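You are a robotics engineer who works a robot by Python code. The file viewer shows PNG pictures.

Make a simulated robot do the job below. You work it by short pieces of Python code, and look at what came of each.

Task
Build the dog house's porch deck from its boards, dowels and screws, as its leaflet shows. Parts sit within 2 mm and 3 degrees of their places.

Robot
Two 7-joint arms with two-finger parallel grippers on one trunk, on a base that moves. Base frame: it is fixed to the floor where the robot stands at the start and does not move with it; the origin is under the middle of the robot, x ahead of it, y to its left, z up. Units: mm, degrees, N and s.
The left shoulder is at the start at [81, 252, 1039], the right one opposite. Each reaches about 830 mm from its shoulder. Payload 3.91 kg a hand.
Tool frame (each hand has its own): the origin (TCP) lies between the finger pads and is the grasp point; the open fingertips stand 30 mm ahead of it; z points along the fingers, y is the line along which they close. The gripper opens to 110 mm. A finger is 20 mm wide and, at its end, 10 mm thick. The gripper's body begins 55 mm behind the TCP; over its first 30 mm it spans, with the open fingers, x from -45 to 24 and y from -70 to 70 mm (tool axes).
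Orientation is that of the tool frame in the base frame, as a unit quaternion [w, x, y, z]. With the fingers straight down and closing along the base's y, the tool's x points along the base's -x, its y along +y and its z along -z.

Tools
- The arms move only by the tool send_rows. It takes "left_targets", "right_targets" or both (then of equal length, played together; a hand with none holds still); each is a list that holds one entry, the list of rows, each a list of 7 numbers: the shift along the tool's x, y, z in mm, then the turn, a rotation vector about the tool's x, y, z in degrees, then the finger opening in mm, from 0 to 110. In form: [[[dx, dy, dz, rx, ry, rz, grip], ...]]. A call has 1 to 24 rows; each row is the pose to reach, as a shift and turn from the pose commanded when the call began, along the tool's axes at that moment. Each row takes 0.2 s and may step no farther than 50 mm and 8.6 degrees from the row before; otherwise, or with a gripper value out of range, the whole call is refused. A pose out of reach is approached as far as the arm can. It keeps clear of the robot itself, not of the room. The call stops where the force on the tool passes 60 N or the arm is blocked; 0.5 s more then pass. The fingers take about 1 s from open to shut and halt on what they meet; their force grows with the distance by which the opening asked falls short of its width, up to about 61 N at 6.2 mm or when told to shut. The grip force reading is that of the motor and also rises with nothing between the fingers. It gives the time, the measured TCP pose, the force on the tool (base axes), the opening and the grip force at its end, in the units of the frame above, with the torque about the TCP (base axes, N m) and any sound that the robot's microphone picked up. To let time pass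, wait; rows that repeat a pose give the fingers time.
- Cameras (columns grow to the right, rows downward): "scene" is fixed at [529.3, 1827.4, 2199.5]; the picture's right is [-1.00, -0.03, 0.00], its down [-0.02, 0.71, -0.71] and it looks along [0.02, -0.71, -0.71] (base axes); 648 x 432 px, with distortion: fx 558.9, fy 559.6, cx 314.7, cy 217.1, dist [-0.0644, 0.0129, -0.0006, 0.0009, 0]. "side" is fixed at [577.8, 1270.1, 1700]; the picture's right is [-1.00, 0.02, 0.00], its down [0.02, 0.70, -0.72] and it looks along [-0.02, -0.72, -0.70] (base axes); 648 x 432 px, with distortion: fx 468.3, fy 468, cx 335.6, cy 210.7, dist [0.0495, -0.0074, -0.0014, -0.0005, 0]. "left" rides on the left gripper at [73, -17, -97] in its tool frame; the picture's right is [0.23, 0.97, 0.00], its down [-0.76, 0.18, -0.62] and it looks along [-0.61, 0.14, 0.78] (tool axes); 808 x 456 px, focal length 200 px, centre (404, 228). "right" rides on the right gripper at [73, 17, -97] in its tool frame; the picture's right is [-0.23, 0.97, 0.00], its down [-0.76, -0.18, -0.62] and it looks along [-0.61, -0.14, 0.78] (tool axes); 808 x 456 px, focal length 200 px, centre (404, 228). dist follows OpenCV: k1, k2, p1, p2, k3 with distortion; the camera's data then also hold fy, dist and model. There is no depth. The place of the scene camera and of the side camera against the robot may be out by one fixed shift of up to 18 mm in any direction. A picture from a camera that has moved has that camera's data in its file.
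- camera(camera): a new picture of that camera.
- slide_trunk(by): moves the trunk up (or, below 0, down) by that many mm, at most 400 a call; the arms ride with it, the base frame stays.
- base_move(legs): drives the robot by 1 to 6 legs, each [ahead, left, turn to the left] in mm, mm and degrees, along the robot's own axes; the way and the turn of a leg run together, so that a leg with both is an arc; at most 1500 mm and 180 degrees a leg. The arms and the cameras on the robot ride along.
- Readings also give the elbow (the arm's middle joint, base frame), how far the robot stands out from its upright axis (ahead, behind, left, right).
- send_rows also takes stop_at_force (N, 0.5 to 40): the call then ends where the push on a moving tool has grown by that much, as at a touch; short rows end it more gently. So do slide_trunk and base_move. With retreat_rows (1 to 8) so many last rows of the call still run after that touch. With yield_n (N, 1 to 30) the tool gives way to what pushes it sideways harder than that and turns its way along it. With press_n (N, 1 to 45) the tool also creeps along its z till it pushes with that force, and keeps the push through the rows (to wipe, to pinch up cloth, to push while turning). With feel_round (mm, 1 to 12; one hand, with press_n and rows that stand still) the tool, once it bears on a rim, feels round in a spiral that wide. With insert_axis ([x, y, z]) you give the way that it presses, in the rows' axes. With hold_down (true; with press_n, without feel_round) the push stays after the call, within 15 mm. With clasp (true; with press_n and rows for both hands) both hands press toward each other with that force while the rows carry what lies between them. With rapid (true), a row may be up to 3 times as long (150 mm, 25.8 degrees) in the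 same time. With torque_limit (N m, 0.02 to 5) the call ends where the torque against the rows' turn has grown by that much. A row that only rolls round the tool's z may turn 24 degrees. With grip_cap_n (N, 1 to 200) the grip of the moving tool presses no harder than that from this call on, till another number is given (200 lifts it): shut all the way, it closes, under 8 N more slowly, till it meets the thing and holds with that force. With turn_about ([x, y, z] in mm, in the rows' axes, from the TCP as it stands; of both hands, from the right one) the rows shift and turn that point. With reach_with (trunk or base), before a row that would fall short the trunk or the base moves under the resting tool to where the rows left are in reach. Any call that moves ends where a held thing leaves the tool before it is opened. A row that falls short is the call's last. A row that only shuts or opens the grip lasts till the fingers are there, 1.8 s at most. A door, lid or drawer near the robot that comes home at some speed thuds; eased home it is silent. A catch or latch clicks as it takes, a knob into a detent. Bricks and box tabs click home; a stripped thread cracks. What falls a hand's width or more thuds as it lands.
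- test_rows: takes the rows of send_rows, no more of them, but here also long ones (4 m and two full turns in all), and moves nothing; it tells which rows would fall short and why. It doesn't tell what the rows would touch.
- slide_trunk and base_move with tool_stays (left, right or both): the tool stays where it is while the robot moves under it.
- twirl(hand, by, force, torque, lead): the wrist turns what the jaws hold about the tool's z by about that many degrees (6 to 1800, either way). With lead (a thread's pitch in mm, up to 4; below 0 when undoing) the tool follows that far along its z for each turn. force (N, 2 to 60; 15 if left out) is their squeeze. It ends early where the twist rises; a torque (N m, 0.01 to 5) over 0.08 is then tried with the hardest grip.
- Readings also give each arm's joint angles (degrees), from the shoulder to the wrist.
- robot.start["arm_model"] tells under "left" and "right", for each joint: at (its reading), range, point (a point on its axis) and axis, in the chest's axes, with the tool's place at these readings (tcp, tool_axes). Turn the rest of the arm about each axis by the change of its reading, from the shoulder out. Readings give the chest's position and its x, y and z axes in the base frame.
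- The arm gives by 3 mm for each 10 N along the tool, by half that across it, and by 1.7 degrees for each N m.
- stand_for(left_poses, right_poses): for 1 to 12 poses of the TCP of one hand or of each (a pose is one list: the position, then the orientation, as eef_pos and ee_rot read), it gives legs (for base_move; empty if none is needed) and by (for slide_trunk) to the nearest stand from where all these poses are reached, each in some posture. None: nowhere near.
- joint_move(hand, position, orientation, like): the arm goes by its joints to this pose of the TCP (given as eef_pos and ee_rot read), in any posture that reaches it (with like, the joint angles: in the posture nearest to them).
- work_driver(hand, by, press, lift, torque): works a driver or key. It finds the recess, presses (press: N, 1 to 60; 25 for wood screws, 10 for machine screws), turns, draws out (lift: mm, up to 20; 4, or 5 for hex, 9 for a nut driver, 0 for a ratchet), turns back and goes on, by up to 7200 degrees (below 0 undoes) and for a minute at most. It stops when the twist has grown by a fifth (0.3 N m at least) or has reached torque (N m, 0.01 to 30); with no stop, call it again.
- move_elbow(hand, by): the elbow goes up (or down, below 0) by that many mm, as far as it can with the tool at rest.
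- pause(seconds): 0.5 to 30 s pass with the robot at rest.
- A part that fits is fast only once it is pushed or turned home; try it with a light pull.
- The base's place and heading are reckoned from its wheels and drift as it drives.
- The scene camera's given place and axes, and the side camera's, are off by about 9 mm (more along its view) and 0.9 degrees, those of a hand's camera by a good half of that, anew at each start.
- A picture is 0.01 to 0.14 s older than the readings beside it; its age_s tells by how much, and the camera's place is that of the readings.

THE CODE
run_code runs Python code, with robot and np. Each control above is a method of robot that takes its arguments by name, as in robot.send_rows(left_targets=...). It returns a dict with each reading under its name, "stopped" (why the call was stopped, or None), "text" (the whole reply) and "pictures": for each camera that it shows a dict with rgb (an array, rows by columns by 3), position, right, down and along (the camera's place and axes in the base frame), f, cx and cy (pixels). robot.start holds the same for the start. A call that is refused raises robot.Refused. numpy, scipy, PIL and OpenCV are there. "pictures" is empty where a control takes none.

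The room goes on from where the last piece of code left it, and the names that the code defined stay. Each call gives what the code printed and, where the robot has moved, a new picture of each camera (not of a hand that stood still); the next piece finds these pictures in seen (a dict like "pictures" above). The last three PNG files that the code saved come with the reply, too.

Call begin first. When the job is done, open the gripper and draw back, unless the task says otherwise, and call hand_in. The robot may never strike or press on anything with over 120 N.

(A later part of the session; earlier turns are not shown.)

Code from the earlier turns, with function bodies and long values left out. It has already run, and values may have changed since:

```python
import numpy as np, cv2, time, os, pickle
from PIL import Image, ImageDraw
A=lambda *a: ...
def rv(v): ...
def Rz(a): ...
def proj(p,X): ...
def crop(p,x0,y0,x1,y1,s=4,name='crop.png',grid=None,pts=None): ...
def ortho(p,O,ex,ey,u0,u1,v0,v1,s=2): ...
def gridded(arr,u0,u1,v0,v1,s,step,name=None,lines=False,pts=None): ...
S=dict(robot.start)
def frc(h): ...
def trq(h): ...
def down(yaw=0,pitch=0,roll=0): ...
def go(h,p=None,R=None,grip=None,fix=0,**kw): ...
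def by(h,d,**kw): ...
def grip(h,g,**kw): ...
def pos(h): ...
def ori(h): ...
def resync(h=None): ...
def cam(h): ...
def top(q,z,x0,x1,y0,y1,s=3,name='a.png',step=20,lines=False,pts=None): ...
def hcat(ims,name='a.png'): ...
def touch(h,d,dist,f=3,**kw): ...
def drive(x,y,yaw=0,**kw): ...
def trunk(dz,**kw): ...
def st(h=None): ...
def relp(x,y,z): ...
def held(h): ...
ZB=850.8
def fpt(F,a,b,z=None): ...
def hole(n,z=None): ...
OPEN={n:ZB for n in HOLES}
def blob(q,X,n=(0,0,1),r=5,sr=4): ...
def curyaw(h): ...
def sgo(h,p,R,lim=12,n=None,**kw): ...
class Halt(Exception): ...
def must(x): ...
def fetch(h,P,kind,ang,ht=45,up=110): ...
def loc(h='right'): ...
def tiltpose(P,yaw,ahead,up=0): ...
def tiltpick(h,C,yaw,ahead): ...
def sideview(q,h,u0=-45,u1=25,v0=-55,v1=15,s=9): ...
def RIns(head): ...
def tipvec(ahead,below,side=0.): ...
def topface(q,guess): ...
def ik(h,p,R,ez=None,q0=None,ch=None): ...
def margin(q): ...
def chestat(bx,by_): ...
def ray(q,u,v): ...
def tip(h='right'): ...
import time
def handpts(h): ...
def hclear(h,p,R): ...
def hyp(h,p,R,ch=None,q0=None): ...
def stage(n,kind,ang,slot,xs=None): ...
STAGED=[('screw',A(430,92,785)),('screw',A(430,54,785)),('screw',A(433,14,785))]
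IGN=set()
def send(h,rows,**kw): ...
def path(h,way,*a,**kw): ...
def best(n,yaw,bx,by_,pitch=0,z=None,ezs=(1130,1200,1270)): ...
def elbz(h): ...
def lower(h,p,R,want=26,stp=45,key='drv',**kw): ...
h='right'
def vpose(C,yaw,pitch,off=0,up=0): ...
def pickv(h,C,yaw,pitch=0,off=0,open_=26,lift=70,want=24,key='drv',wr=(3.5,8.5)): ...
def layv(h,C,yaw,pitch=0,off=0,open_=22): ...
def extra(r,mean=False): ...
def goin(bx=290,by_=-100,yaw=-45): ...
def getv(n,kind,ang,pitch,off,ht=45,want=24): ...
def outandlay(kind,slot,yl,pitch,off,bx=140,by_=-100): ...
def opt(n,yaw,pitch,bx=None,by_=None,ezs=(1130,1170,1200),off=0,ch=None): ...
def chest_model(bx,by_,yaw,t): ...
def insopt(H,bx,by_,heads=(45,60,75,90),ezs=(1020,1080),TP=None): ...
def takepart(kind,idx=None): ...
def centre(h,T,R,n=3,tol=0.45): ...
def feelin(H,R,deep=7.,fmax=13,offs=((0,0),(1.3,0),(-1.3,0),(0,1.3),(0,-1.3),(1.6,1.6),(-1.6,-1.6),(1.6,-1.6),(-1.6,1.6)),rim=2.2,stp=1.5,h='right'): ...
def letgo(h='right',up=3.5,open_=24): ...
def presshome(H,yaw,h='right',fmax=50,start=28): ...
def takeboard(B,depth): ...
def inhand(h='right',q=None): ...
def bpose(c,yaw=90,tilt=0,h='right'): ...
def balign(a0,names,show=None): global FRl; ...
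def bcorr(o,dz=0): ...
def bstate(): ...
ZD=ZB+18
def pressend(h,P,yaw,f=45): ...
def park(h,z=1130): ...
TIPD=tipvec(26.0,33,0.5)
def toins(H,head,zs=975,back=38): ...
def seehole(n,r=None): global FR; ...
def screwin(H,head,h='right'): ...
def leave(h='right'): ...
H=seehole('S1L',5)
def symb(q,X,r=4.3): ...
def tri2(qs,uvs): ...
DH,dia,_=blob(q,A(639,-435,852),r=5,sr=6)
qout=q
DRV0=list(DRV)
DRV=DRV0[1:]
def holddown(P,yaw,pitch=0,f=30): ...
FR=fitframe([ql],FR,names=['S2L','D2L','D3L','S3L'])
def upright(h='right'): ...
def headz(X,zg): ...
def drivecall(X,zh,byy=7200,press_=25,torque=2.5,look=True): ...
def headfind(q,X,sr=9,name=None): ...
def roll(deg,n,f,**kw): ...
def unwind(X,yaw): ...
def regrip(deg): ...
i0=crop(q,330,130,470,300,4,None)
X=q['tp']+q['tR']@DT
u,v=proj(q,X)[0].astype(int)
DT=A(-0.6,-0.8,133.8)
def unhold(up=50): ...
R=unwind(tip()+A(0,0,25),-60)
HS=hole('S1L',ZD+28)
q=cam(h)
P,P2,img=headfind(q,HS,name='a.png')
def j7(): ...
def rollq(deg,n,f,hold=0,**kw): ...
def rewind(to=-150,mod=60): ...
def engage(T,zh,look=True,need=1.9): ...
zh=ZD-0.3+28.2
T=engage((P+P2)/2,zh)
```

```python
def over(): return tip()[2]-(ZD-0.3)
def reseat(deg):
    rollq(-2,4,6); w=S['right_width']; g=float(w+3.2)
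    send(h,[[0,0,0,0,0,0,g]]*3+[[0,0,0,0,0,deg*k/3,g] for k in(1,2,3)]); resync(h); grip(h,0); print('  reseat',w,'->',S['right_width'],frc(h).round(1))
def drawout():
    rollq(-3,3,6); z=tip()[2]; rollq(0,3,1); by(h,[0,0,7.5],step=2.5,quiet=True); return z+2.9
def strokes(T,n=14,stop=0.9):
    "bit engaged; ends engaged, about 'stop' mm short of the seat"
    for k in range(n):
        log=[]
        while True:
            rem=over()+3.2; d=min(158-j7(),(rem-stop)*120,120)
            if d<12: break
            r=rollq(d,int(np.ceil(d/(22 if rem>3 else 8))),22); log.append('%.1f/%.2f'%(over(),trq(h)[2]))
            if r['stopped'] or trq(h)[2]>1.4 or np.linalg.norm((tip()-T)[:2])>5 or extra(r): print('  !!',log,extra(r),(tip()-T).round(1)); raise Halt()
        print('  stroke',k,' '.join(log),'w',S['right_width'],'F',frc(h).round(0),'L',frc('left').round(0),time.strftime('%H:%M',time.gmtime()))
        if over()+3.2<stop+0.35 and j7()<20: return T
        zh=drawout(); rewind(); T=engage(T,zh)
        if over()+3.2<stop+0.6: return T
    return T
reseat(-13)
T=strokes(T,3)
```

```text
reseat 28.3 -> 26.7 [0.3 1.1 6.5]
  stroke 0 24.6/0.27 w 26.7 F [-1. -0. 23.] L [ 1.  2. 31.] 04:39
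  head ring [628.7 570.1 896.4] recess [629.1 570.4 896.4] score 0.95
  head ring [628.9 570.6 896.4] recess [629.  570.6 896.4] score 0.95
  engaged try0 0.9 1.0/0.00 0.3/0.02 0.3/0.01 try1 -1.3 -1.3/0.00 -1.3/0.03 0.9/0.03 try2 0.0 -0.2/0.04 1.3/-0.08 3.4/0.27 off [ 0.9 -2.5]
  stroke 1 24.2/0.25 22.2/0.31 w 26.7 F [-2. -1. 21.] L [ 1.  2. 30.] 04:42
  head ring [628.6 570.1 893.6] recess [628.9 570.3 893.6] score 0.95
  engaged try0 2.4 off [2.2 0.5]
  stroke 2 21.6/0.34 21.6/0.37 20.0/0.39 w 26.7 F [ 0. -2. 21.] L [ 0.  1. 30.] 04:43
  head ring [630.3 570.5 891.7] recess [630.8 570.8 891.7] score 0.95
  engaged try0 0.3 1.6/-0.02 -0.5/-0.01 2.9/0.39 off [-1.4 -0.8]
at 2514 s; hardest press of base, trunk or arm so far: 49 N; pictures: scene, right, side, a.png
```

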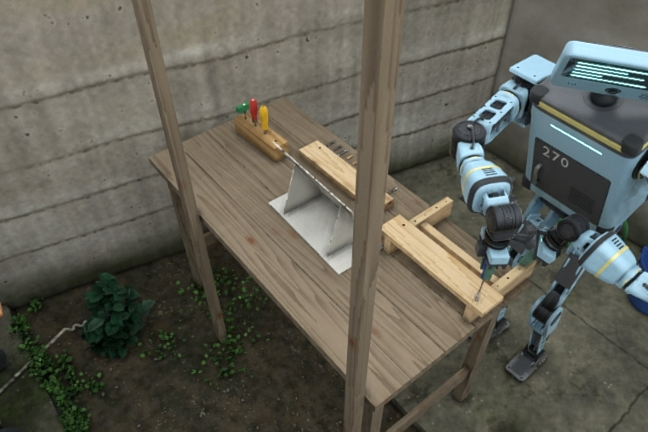

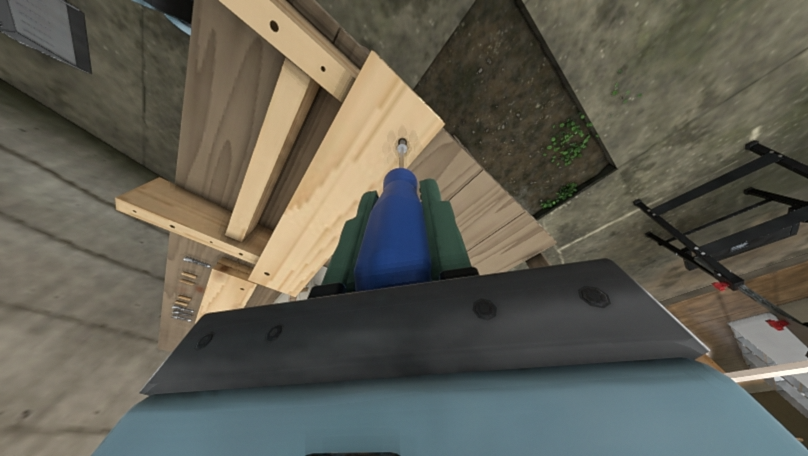

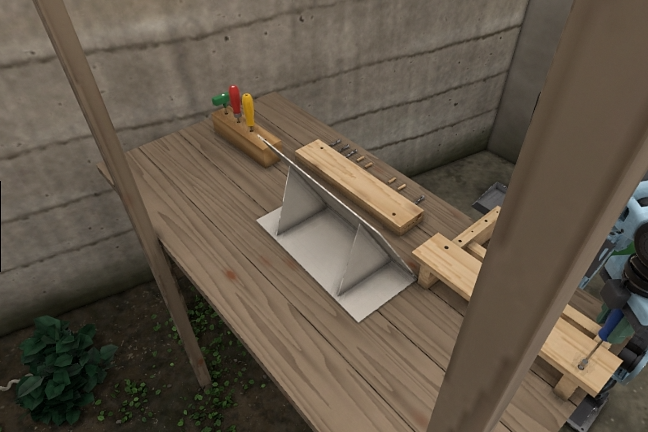

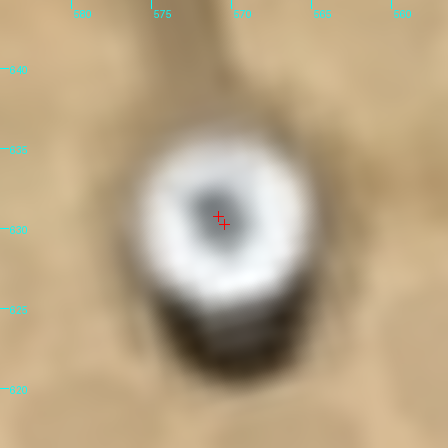

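```python
while j7()<146: rollq(min(120,158-j7()),6,22); print(over().round(1),trq(h).round(2),frc(h).round(1))
zh=drawout(); by(h,[0,0,30],quiet=True); rewind()
def tipinhand(q,L,show='b.png'):
    "end of the shaft in the plane z=L of the tool"
    s=12; im=ortho(q,q['tp']+q['tR']@A(0,0,L),q['tR'][:,1],q['tR'][:,0],-8,8,-14,8,s).astype(np.float32); g=im.sum(2)
    bg=np.median(g,axis=1,keepdims=True); d=np.abs(g-bg)/bg; yy,xx=np.mgrid[:g.shape[0],:g.shape[1]]; Y=xx/s-8; X=8-yy/s
    m=(X<-2.5)&(X>-5); ref=np.percentile(d[m],85); w=np.clip(d/ref*2-0.6,0,1); y=(Y*w)[m].sum()/w[m].sum()
    prof=(d*(np.abs(Y-y)<0.8)).sum(1)/(np.abs(Y-y)<0.8).sum(1); k=np.argmax((prof>ref*0.5)&(X[:,0]<6)); x=X[k,0]-2.0
    I=gridded(im.astype(np.uint8),-8,8,-14,8,s,2,None,False); I.resize((I.width*2,I.height*2),Image.BICUBIC).save(show); return A(x,y+0.08*(x+3.75)*-1*0,L)
q=cam(h); print(tipinhand(q,133.8), tipinhand(qout,135.5,'c.png')); hcat([crop(q,340,130,470,300,5,None),crop(qout,340,130,470,300,5,None)],'a.png')
```

```text
19.1 [-0.48  0.16  0.38] [-0.5 -3.1 21.2]
17.5 [-0.43  0.06  0.43] [-0.9 -2.5 19.5]
[  3.92   1.43 133.8 ] [ -0.58   3.8  135.5 ]
at 2525 s; hardest press of base, trunk or arm so far: 49 N; pictures: scene, right, side, b.png, c.png, a.png
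```

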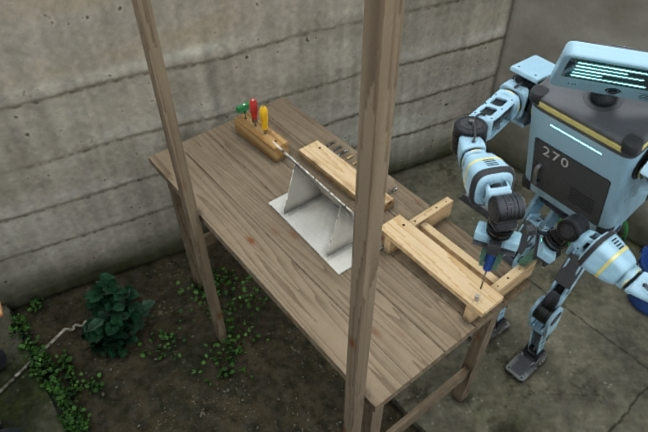

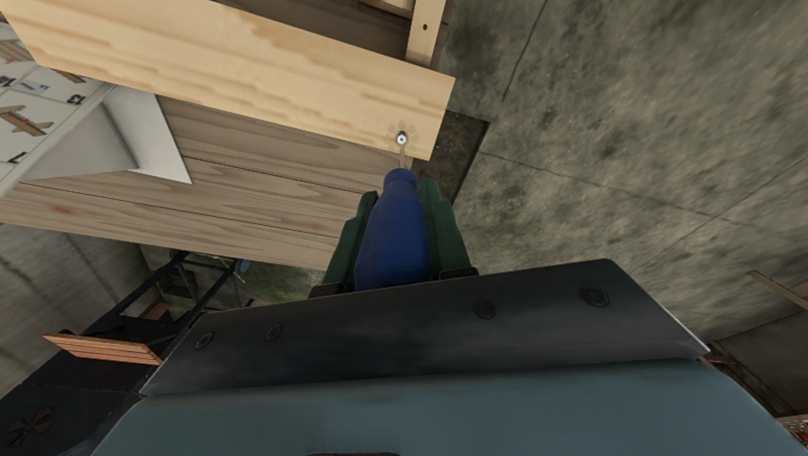

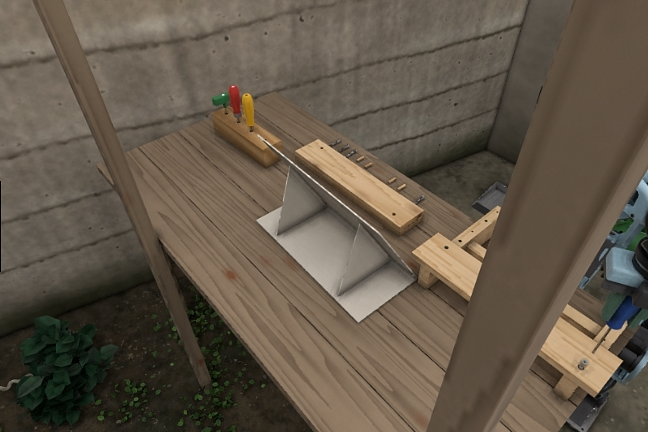

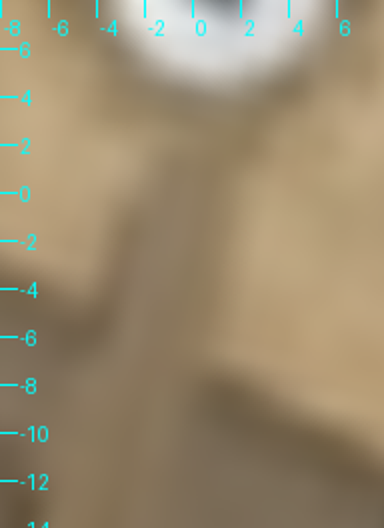

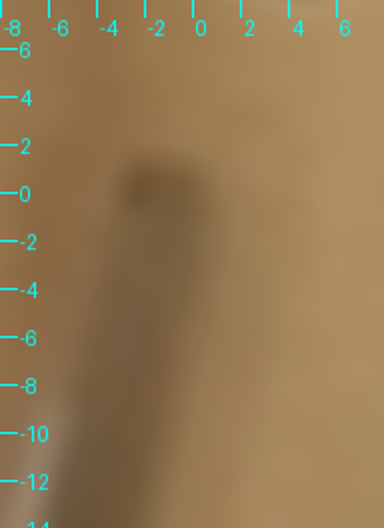

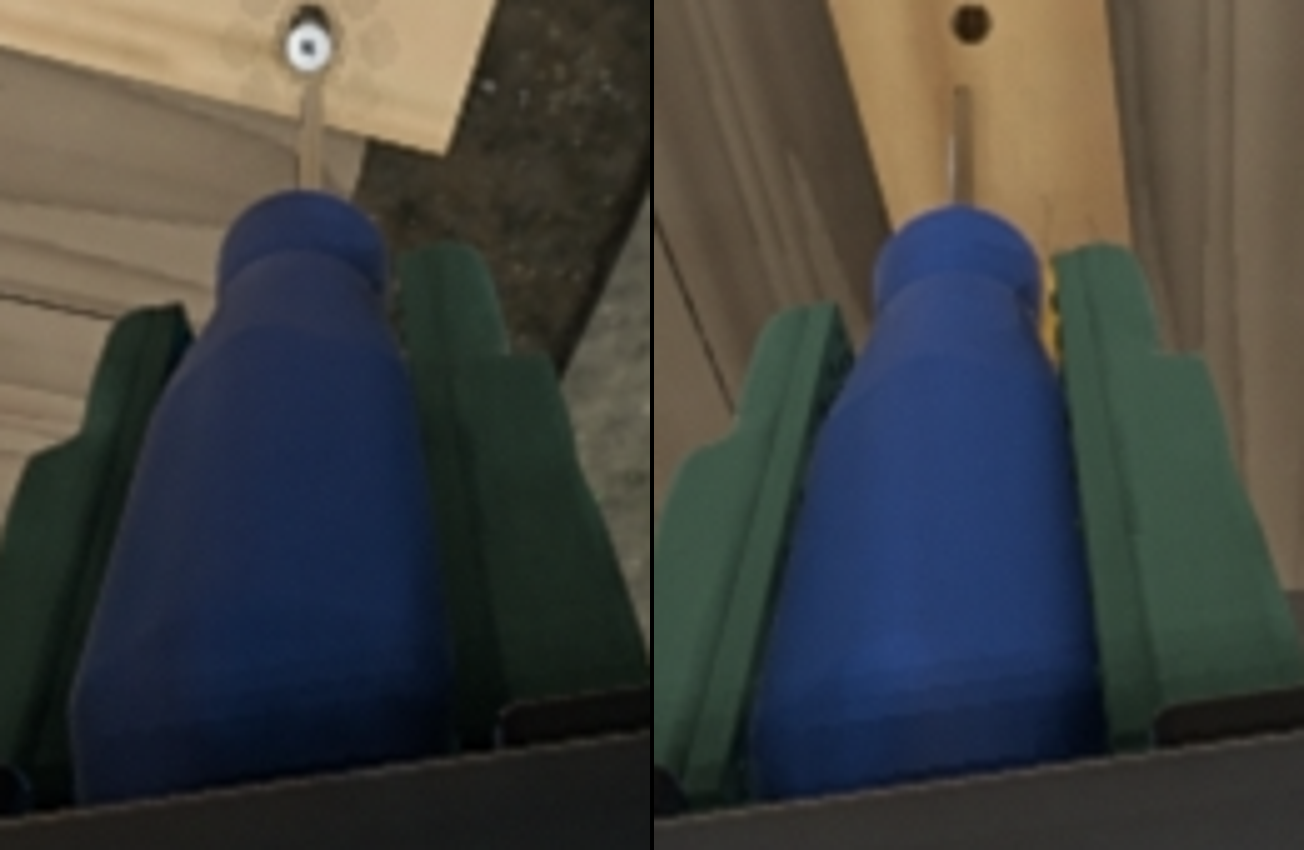

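```python
R=upright(); go(h,A(T[0]-20,T[1]-90,ZD+70)-R@DT,R,quiet=True,hold=1); q=cam(h); tipinhand(q,133.8,'b.png')
go(h,A(T[0]+10,T[1]+75,ZD+70)-R@DT,R,quiet=True,hold=1); q=cam(h); tipinhand(q,133.8,'c.png')
hcat([Image.open('b.png'),Image.open('c.png')],'a.png')
```

```text
at 2528 s; hardest press of base, trunk or arm so far: 49 N; pictures: scene, right, side, b.png, c.png, a.png
```

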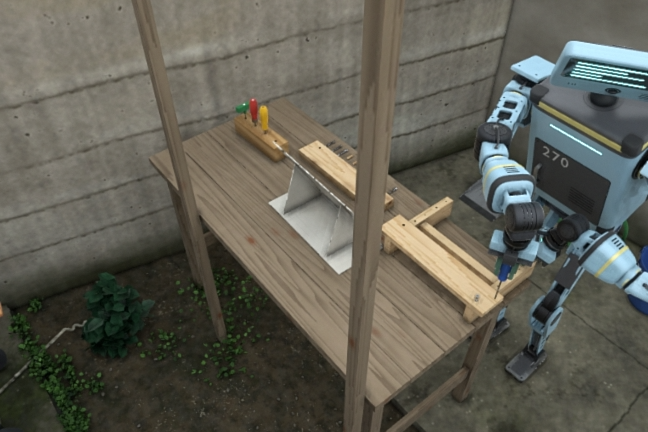

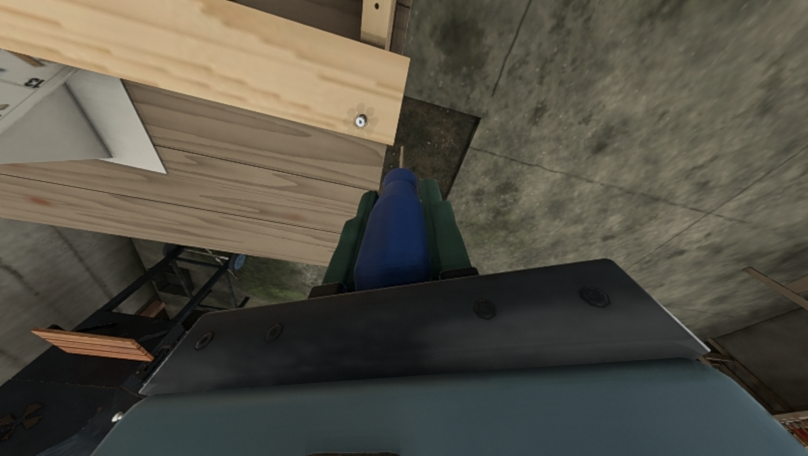

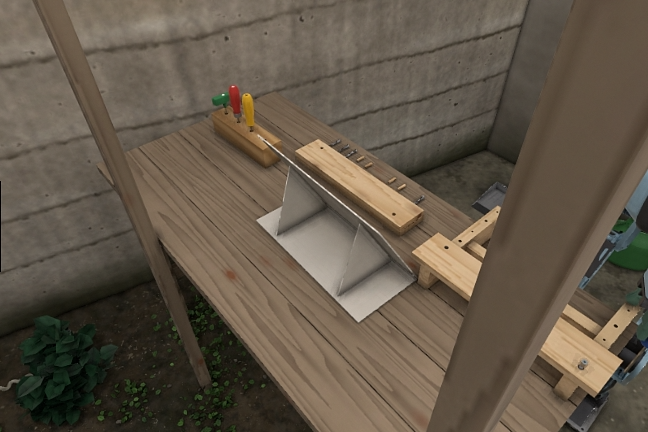

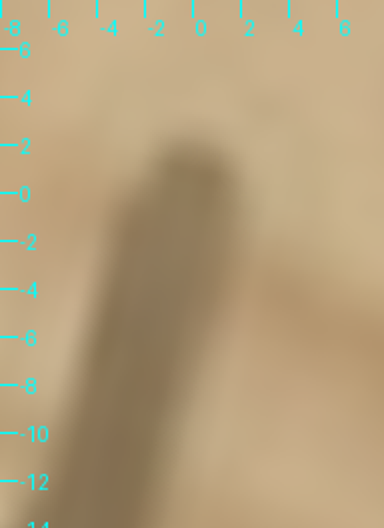

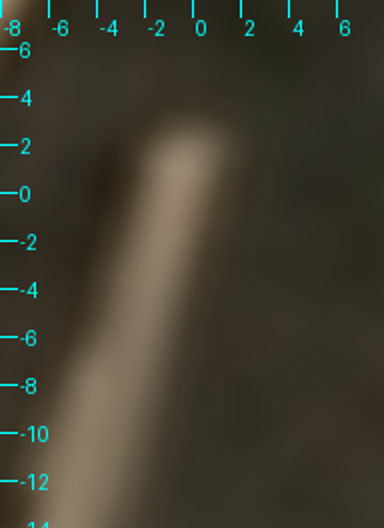

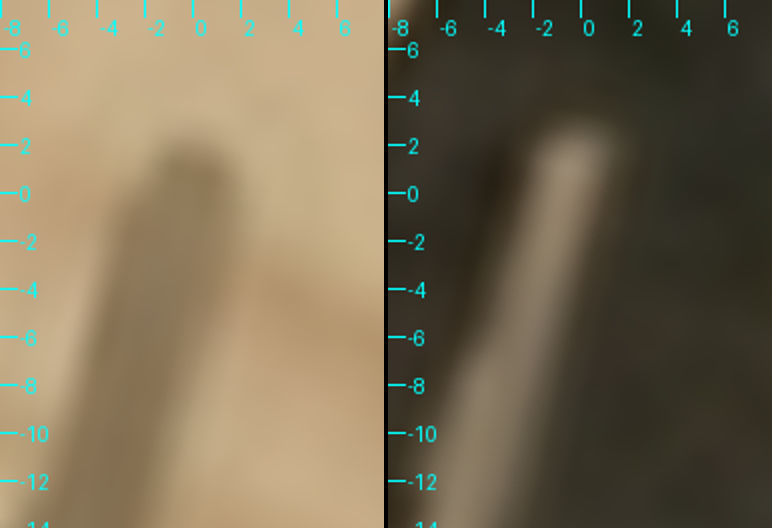

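```python
DT=A(0.4,-0.5,133.8); TIP=DT
go(h,A(T[0],T[1],ZD+70)-R@DT,R,quiet=True)
T=engage(T,zh); T=strokes(T,5)
```

```text
head ring [629. 571. 889.] recess [629.2 571.1 889. ] score 0.95
  head ring [629.7 570.2 889. ] recess [629.9 570.2 889. ] score 0.95
  engaged try0 -1.1 -1.4/-0.01 -0.6/0.02 -0.5/0.00 try1 -1.2 -0.4/0.00 -0.7/0.00 3.1/0.45 off [-1.2 -0. ]
  stroke 0 17.7/0.48 16.6/0.50 w 26.7 F [-3. -1. 20.] L [ 1.  0. 30.] 04:48
  head ring [629.1 570.2 886.8] recess [629.3 570.6 886.8] score 0.95
  engaged try0 1.5 1.6/0.50 pushed 2.5 off [ 0.7 -0.8]
  stroke 1 14.9/0.57 14.0/0.53 13.6/0.62 w 26.7 F [ 2. -3. 20.] L [ 1.  1. 29.] 04:49
  head ring [629.1 569.9 884.7] recess [629.4 570.3 884.7] score 0.95
  head ring [629.8 570.1 884.7] recess [630.1 570.1 884.7] score 0.96
  engaged try0 -0.3 -0.6/0.04 -0.2/0.04 -0.2/0.01 try1 3.9 off [-1.6  0.3]
  stroke 2 12.6/0.62 11.6/0.11 11.3/0.64 w 26.7 F [ 1. -3. 22.] L [ 0.  1. 30.] 04:52
  head ring [628.4 570.2 882.8] recess [628.6 570.3 882.8] score 0.95
  engaged try0 3.7 off [1.  0.2]
  stroke 3 9.6/0.68 9.4/0.75 8.8/0.76 w 26.7 F [ 1. -2. 20.] L [ 1.  2. 30.] 04:53
  head ring [628.8 570.3 880.6] recess [628.7 570.2 880.6] score 0.96
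  head ring [629.6 569.7 880.6] recess [629.9 569.8 880.6] score 0.96
  engaged try0 -0.1 0.8/0.03 1.1/0.04 1.1/-0.01 try1 3.4 off [0.7 0.7]
  stroke 4 7.6/0.83 7.1/0.81 5.5/0.83 w 26.7 F [-0. -1. 19.] L [-0.  1. 30.] 04:54
  head ring [630.2 570.9 876.9] recess [630.3 570.8 876.9] score 0.96
  engaged try0 2.2 off [ 0.  -0.9]
at 2665 s; hardest press of base, trunk or arm so far: 49 N; pictures: scene, right, side, a.png
```

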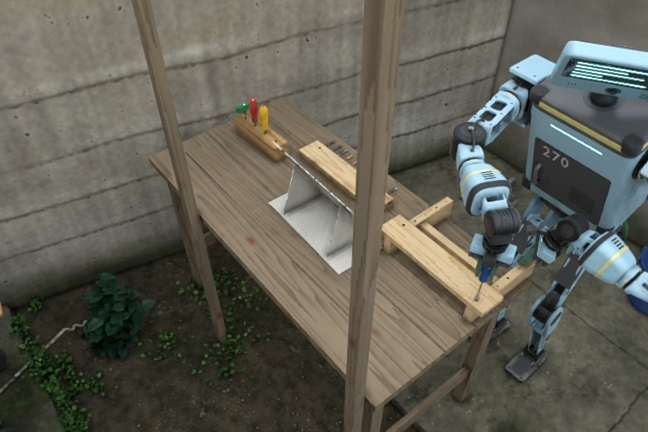

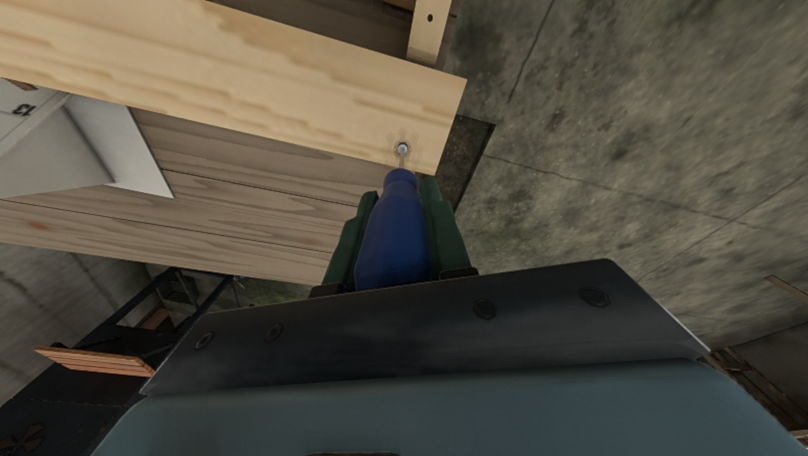

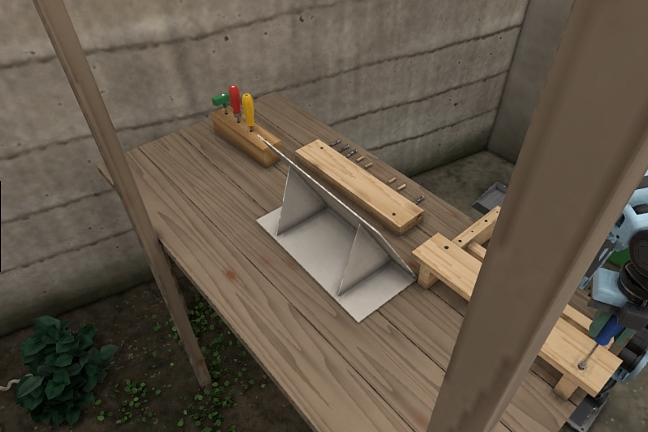

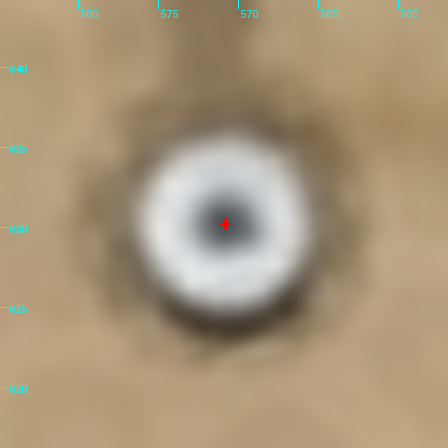

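```python
def seat(T):
    log=[]; w0=S['right_width']
    for i in range(60):
        if j7()>150: zh=drawout(); rewind(); T=engage(T,max(zh,ZD-0.4))
        r=rollq(8,3,20); t=trq(h)[2]; log.append('%.1f/%.2f'%(over(),t))
        must(not r['stopped'] and not extra(r) and over()>-6)
        if t>1.33 or S['right_width']>w0+0.9:
            rollq(3,3,20); t2=trq(h)[2]; log.append('+3:%.2f w%.1f'%(t2,S['right_width']))
            if max(t,t2)>1.45 and S['right_width']>w0+0.3: break
    else: print(' '.join(log)); raise Halt()
    print('  seat',' '.join(log))
    for i in range(3):
        rollq(-3,3,10)
        if trq(h)[2]<0.3: break
    z=over(); rollq(0,3,1); by(h,[0,0,12],step=2.5,quiet=True); print('  seated, tip',round(z,1),'w',S['right_width']); return T
T=strokes(T,6,stop=1.4); T=seat(T)
R=upright(); go(h,A(T[0],T[1],ZD+40)-R@DT,R,fix=1,quiet=True,hold=2); q=cam(h); P,P2,img=headfind(q,A(T[0],T[1],ZD),name='a.png')
```

```text
stroke 0 5.1/0.82 4.1/0.88 3.6/0.88 w 26.7 F [-0. -3. 20.] L [ 1.  3. 29.] 04:56
  head ring [629.1 570.8 875.3] recess [629.2 570.8 875.3] score 0.95
  head ring [629.5 570.6 875.3] recess [629.7 570.7 875.3] score 0.95
  engaged try0 0.3 0.8/0.02 0.7/0.00 -0.4/0.00 try1 3.0 off [ 0.6 -1.2]
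  stroke 1 2.3/0.97 0.8/1.00 1.8/0.98 w 26.7 F [-2. -3. 19.] L [ 1.  2. 30.] 04:58
  head ring [629.7 570.2 872.8] recess [629.7 570.5 872.8] score 0.94
  engaged try0 1.5 -0.4/0.04 -0.1/0.00 2.9/0.99 off [-1.5  0.8]
  stroke 2 0.7/1.01 -1.3/1.07 w 26.3 F [-2. -3. 20.] L [ 0.  3. 30.] 04:59
  head ring [630.3 570.7 870.1] recess [630.4 570.6 870.1] score 0.63
  head ring [630.  569.5 870.1] recess [630.  569.  870.1] score 0.58
  engaged try0 0.1 -0.3/0.08 -0.5/0.03 -1.0/0.00 try1 -0.8 -0.8/0.00 0.7/0.02 0.7/0.02 try2 -1.2 0.6/0.03 -0.4/0.02 -0.7/0.00 try3 3.5 off [-1.9 -0.4]
  seat -0.4/1.04 -0.5/1.08 -0.5/1.02 -0.6/1.04 -0.7/1.10 -0.6/1.07 -0.7/1.06 -1.8/1.04 -1.8/1.09 -0.8/1.07 -1.0/1.08 -1.1/1.11 -1.2/1.10 -1.2/1.02 -1.8/1.05 -2.7/1.09 -2.9/1.06 -1.4/1.11 -2.4/1.23 -2.9/1.67 +3:1.74 w26.9
  seated, tip -2.4 w 26.8
  head ring [629.7 570.4 868.8] recess [630.  570.6 868.8] score 0.65
at 2793 s; hardest press of base, trunk or arm so far: 49 N; pictures: scene, right, side, a.png
```

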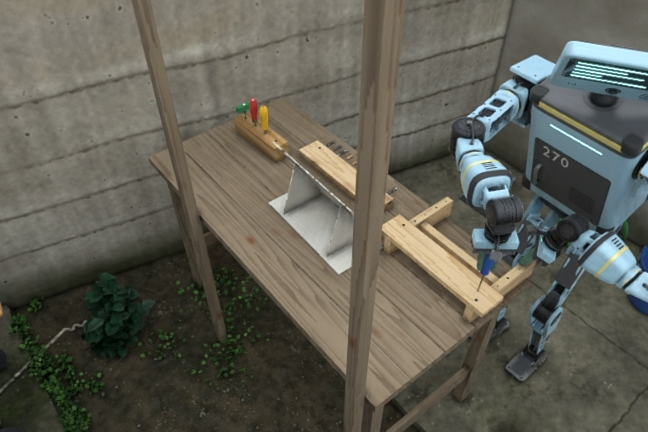

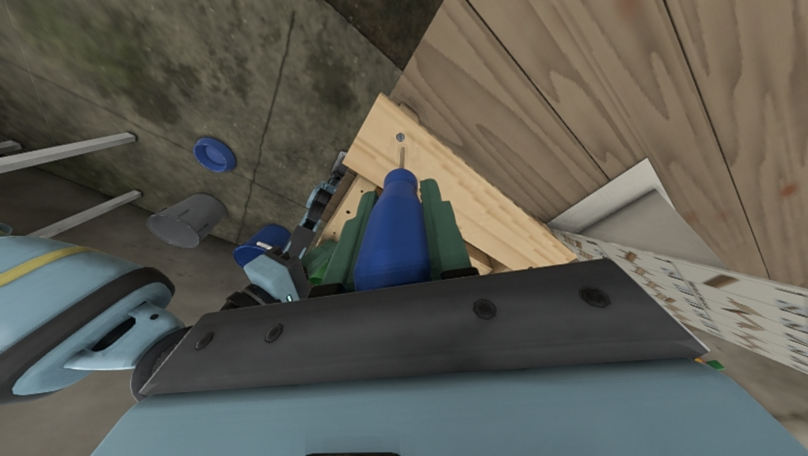

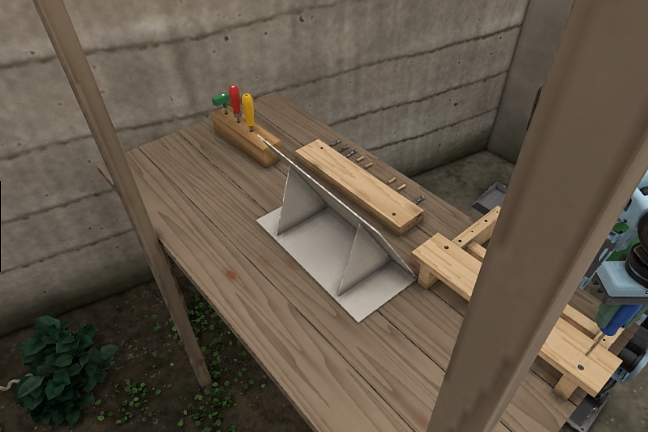

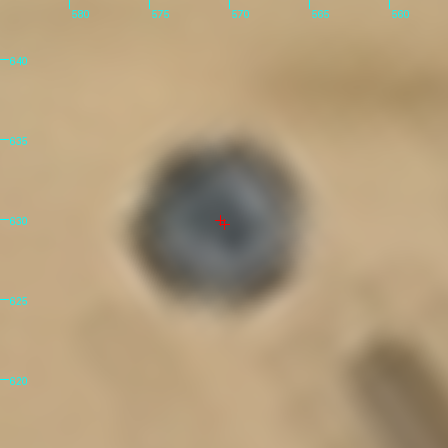

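```python
def todriver(loaded):
    park('left',1230)
    must(sgo(h,relp(400,-230,1130 if loaded else 1110),down(-86)))
    drive(150,-20); loc('left')
def putback():
    global DH
    R=down(-86.2); must(sgo(h,DH+[-30,20,110]-R@DT,R)); must(sgo(h,DH+[0,0,45]-R@DT,R,fix=1,hold=2))
    q=cam(h); P,dia,_=blob(q,DH,r=5,sr=9); print('  hole',P.round(1),round(float(dia),1)); top(q,852,P[0]-25,P[0]+25,P[1]-25,P[1]+25,8,'a.png',10,pts=[P]); must(abs(dia-10)<1.5); DH=P
    centre(h,P+[0,0,4],R)
    r=touch(h,[0,0,-1],30,3); must(not r['stopped'])
    r=touch(h,[0,0,-1],50,3); must(r['stopped']); print('  tip z',tip().round(1))
by(h,[0,0,50],quiet=True); R=unwind(tip()+A(0,-100,0),-86)
unhold(); must(sgo('left',[420,640,1000],down(70,0)))
todriver(True); putback()
```

```text
base [145.5   1.2   0.5] None
  localize n 57 shift [ 0.62 -4.71 -0.12  1.05] med 0.05
  hole [ 637.6 -436.6  852. ] 10.1
  touch: none [ 637.9 -436.8  959.4] [-0.8 -0.8 -0.8]
  GUARD drv 34 -> 6 at [ 638. -437.  909.]
Traceback (most recent call last):
  File "code191", line 14, in <module>
    todriver(True); putback()
                    ~~~~~~~^^
  File "code191", line 11, in putback
    r=touch(h,[0,0,-1],50,3); must(r['stopped']); print('  tip z',tip().round(1))
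  File "code31", line 5, in touch
    r=path(h,[(pos(h)+unit(d)*dist,None)],step=dist/n+1e-6,stop_at_force=f,quiet=True,**kw)
  File "code123", line 12, in path
    if k not in IGN and k!='tab' and c[k]<LIM[0] and c[k]<c0[k]: print('  GUARD',k,c0[k],'->',c[k],'at',p.round()); raise Halt()
                                                                                                                    ^^^^^^^^^^^^
Halt
at 2825 s; hardest press of base, trunk or arm so far: 49 N; pictures: scene, right, left, side, a.png
```

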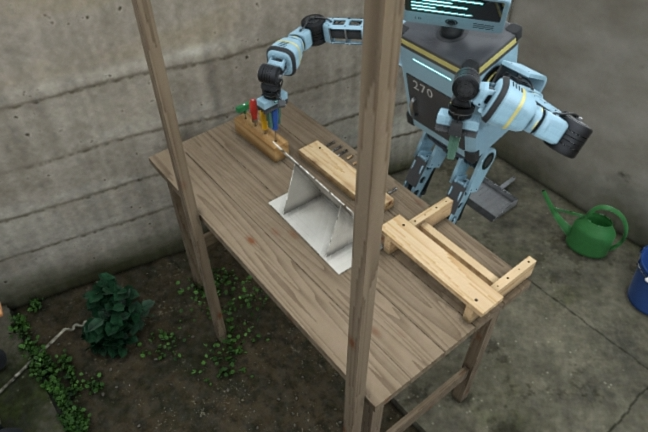

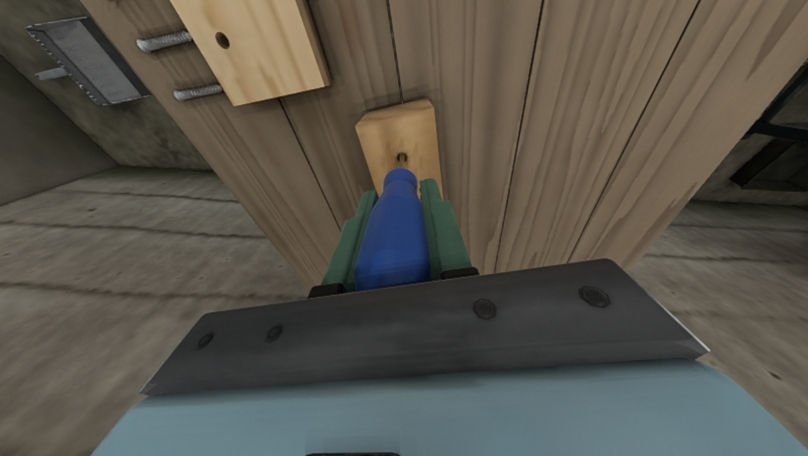

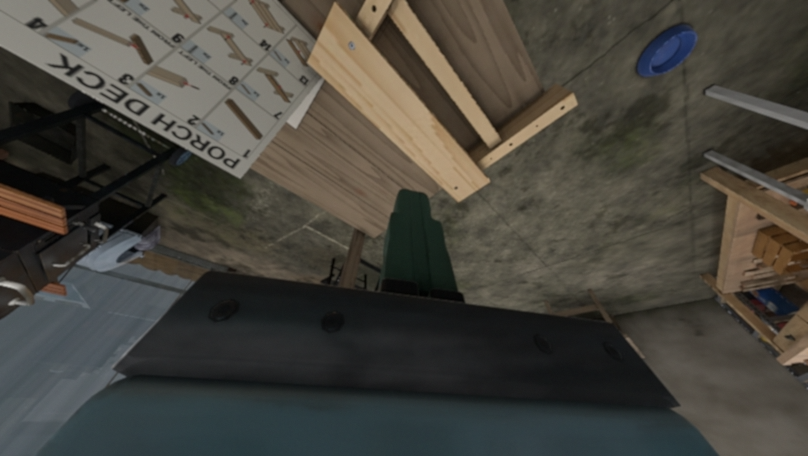

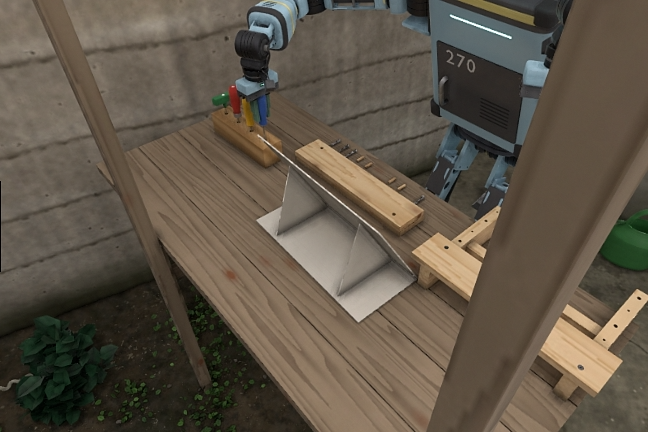

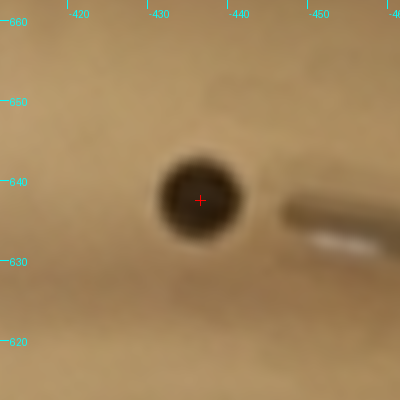

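```python
def putback2():
    global DRV
    Rl=rv(A(-1.3,0,0))@down(-86.2); t=tip(); go(h,A(DH[0],DH[1]-0.6,t[2])-Rl@DT,Rl,quiet=True,stop_at_force=3); print(ori(h)[:,2].round(3),frc(h).round(1))
    IGN.add('drv')
    try:
        r=touch(h,Rl[:,2],48,2.5); must(r['stopped']); print('  tip',tip().round(1)); must(tip()[2]<790)
        by(h,[0,0,0.6],quiet=True); w=S['right_width']
        send(h,[[0,0,0,0,0,0,float(g)] for g in (w+0.5,w+3.5,w+3.5,w+3.5,w+8,w+8,w+14,56,56)])
        r=by(h,-Rl[:,2]*100,step=10,quiet=True,stop_at_force=3); must(not r['stopped'])
    finally: IGN.discard('drv')
    DRV=list(DRV0); by(h,[0,0,30],quiet=True)
putback2(); q=cam(h); crop(q,300,20,500,260,4,'a.png')
```

```text
[-0.   -0.02 -1.  ] [ 0.1  0.6 -0.6]
  touch: force [ 638.4 -435.4  920.9] [-0.4 -0.2  0. ]
  tip [ 637.4 -438.5  787.1]
at 2837 s; hardest press of base, trunk or arm so far: 49 N; pictures: scene, right, side, a.png
```

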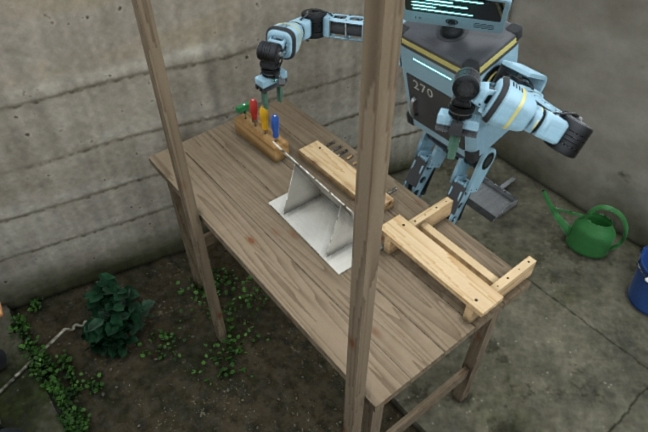

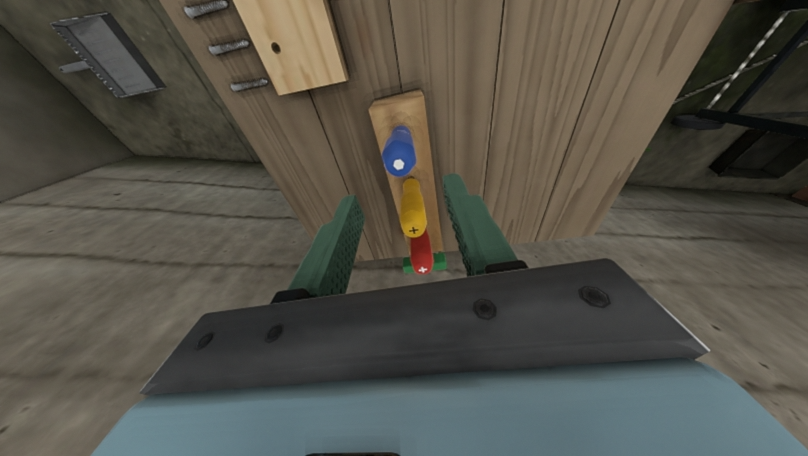

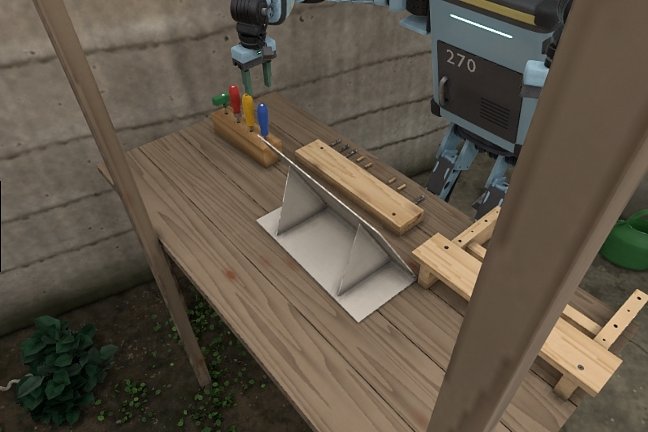

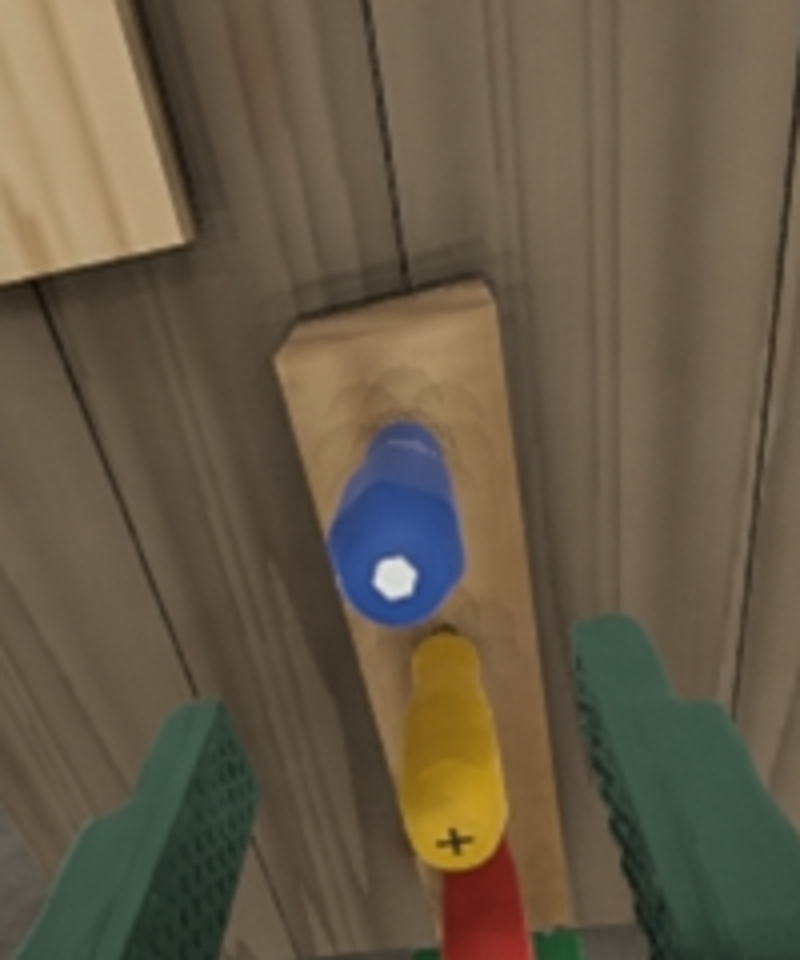

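```python
def dowel(name,bx,by_,head=60):
    global TIP,H
    TIP=TIPD; slot=max(C[1] for k,C in STAGED if k=='dowel')
    drive(-15,slot+135); takepart('dowel'); must(sgo(h,relp(420,-150,1020),down(-40,10)))
    drive(bx,by_); toins(hole(name),head); H=seehole(name); st(h)
def dowel2(name,head=60):
    R=RIns(head); must(feelin(H,R)); Hin=tip(h).copy(); Hin[2]=ZB; letgo(); q=cam(h); i1=crop(q,320,100,480,260,4,None)
    presshome((H+Hin)/2,head-180); OPEN.pop(name); q=cam(h); hcat([i1,crop(q,320,100,480,260,4,None)],'b.png')
    p=pos(h); must(sgo(h,[p[0],p[1],1000],down(-80))); must(sgo(h,relp(420,-150,1020),down(-30,10),grip=44))
must(sgo(h,[540,-300,1100],down(-50,0),grip=44)); must(sgo(h,relp(420,-170,1100),down(-30,10)))
drive(-15,75); trunk(-70); loc('left')
dowel('D2R',-70,200)
```

```text
base [-16.4  68.3   0.7] None
  chest [  29.   68. 1152.] bow 26.1 None
  localize n 58 shift [-2.58 -0.05 -0.1   0.96] med 0.06
  base [-18.9  73.1   0.4] None
  dowel at [424.1 -57.8 784.8] dir 179.4 score 0.89
  touch: force [406.4 -57.4 810.6] [-0.6  0.2  0.2]
  ahead 17.6 side -0.5 dz -0.6
  width 6.0 6.0
  base [-69.3 201.1   0.1] None
  hole D2R [524.6 215.7 850.8] dia 7.3 was [524.4 218.4 850.8]
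Traceback (most recent call last):
  File "code193", line 12, in <module>
    dowel('D2R',-70,200)
    ~~~~~^^^^^^^^^^^^^^^
  File "code193", line 5, in dowel
    drive(bx,by_); toins(hole(name),head); H=seehole(name); st(h)
                                             ~~~~~~~^^^^^^
  File "code158", line 10, in seehole
    must(visible(q,P,8) and abs(dia-2*r)<1.6)
    ~~~~^^^^^^^^^^^^^^^^^^^^^^^^^^^^^^^^^^^^^
  File "code92", line 29, in must
    if not x: raise Halt()
              ^^^^^^^^^^^^
Halt
at 2872 s; hardest press of base, trunk or arm so far: 49 N; pictures: scene, right, left, side, a.png
```

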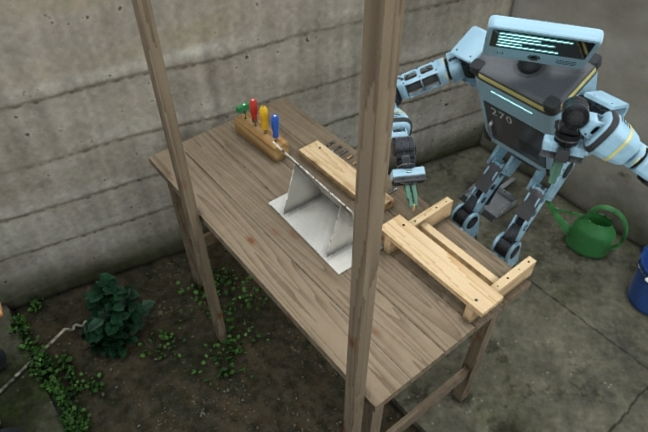

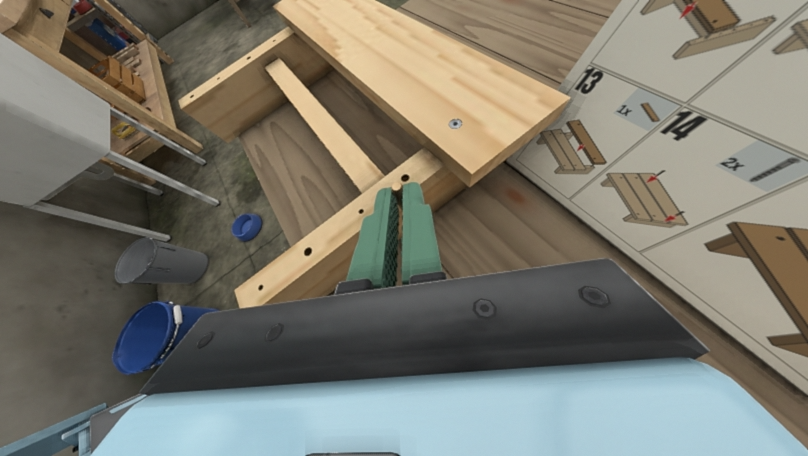

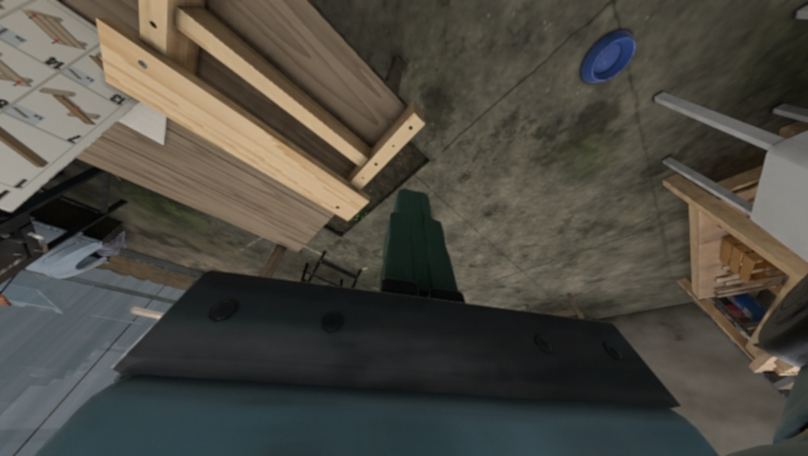

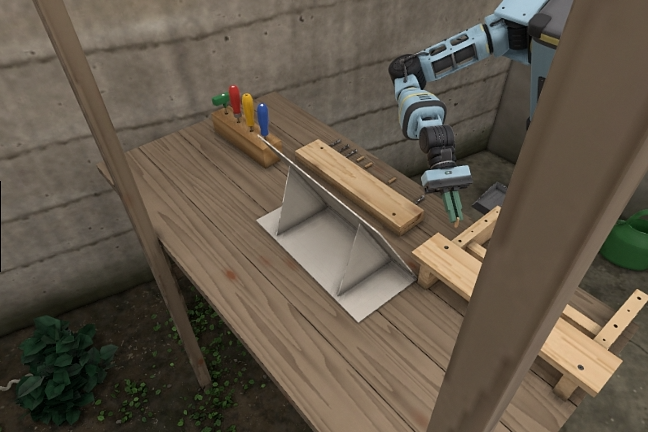

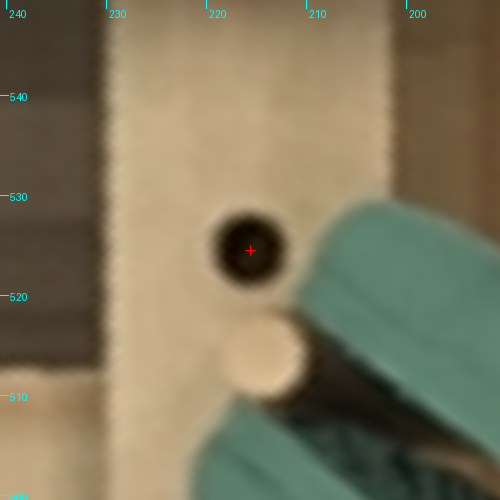

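```python
def dowel(name,bx,by_,head=60):
    global TIP,H
    TIP=TIPD; slot=max(C[1] for k,C in STAGED if k=='dowel')
    drive(-15,slot+135); takepart('dowel'); must(sgo(h,relp(420,-150,1020),down(-40,10)))
    drive(bx,by_); toins(hole(name),head,back=50); H=seehole(name); st(h)
by(h,-Rz(60)@A(10,0,0),quiet=True,hold=3); H=seehole('D2R'); dowel2('D2R')
```

```text
hole D2R [524.8 215.6 850.8] dia 7.1 was [524.4 218.4 850.8]
  frame [501.89 391.67  -0.21] D2R(-0.5,-0.0) D3R(0.1,0.0) S3R(0.4,-0.0)
  try (0, 0) (0.4,0.3) d-1.3 F0,-0,0 ; (-0.4,0.4) d1.1 F0,-0,-0 ; (-1.1,-0.5) d2.8 F-0,0,-1 ; (-1.5,0.7) d4.6 F1,-1,0 ; (-1.2,-0.5) d4.7 F2,2,3 ; (-0.3,0.2) d5.6 F2,2,4 ; (-0.5,0.6) d7.0 F2,4,6 ; (-0.5,0.6) d6.9 F1,2,7 ; (-0.5,0.6) d7.0 F-1,1,8
  touch: force [524.1 216.3 905. ] [-0.2  0.8  0.5]
  home [np.float64(24.7), (np.float64(15.7), 29), (np.float64(9.0), 45), (np.float64(9.0), 47), (np.float64(9.0), 48), (np.float64(9.0), 53)] relaxed 9.3 [523.2 217.3 889.6]
at 2907 s; hardest press of base, trunk or arm so far: 49 N; pictures: scene, right, side, a.png, b.png
```

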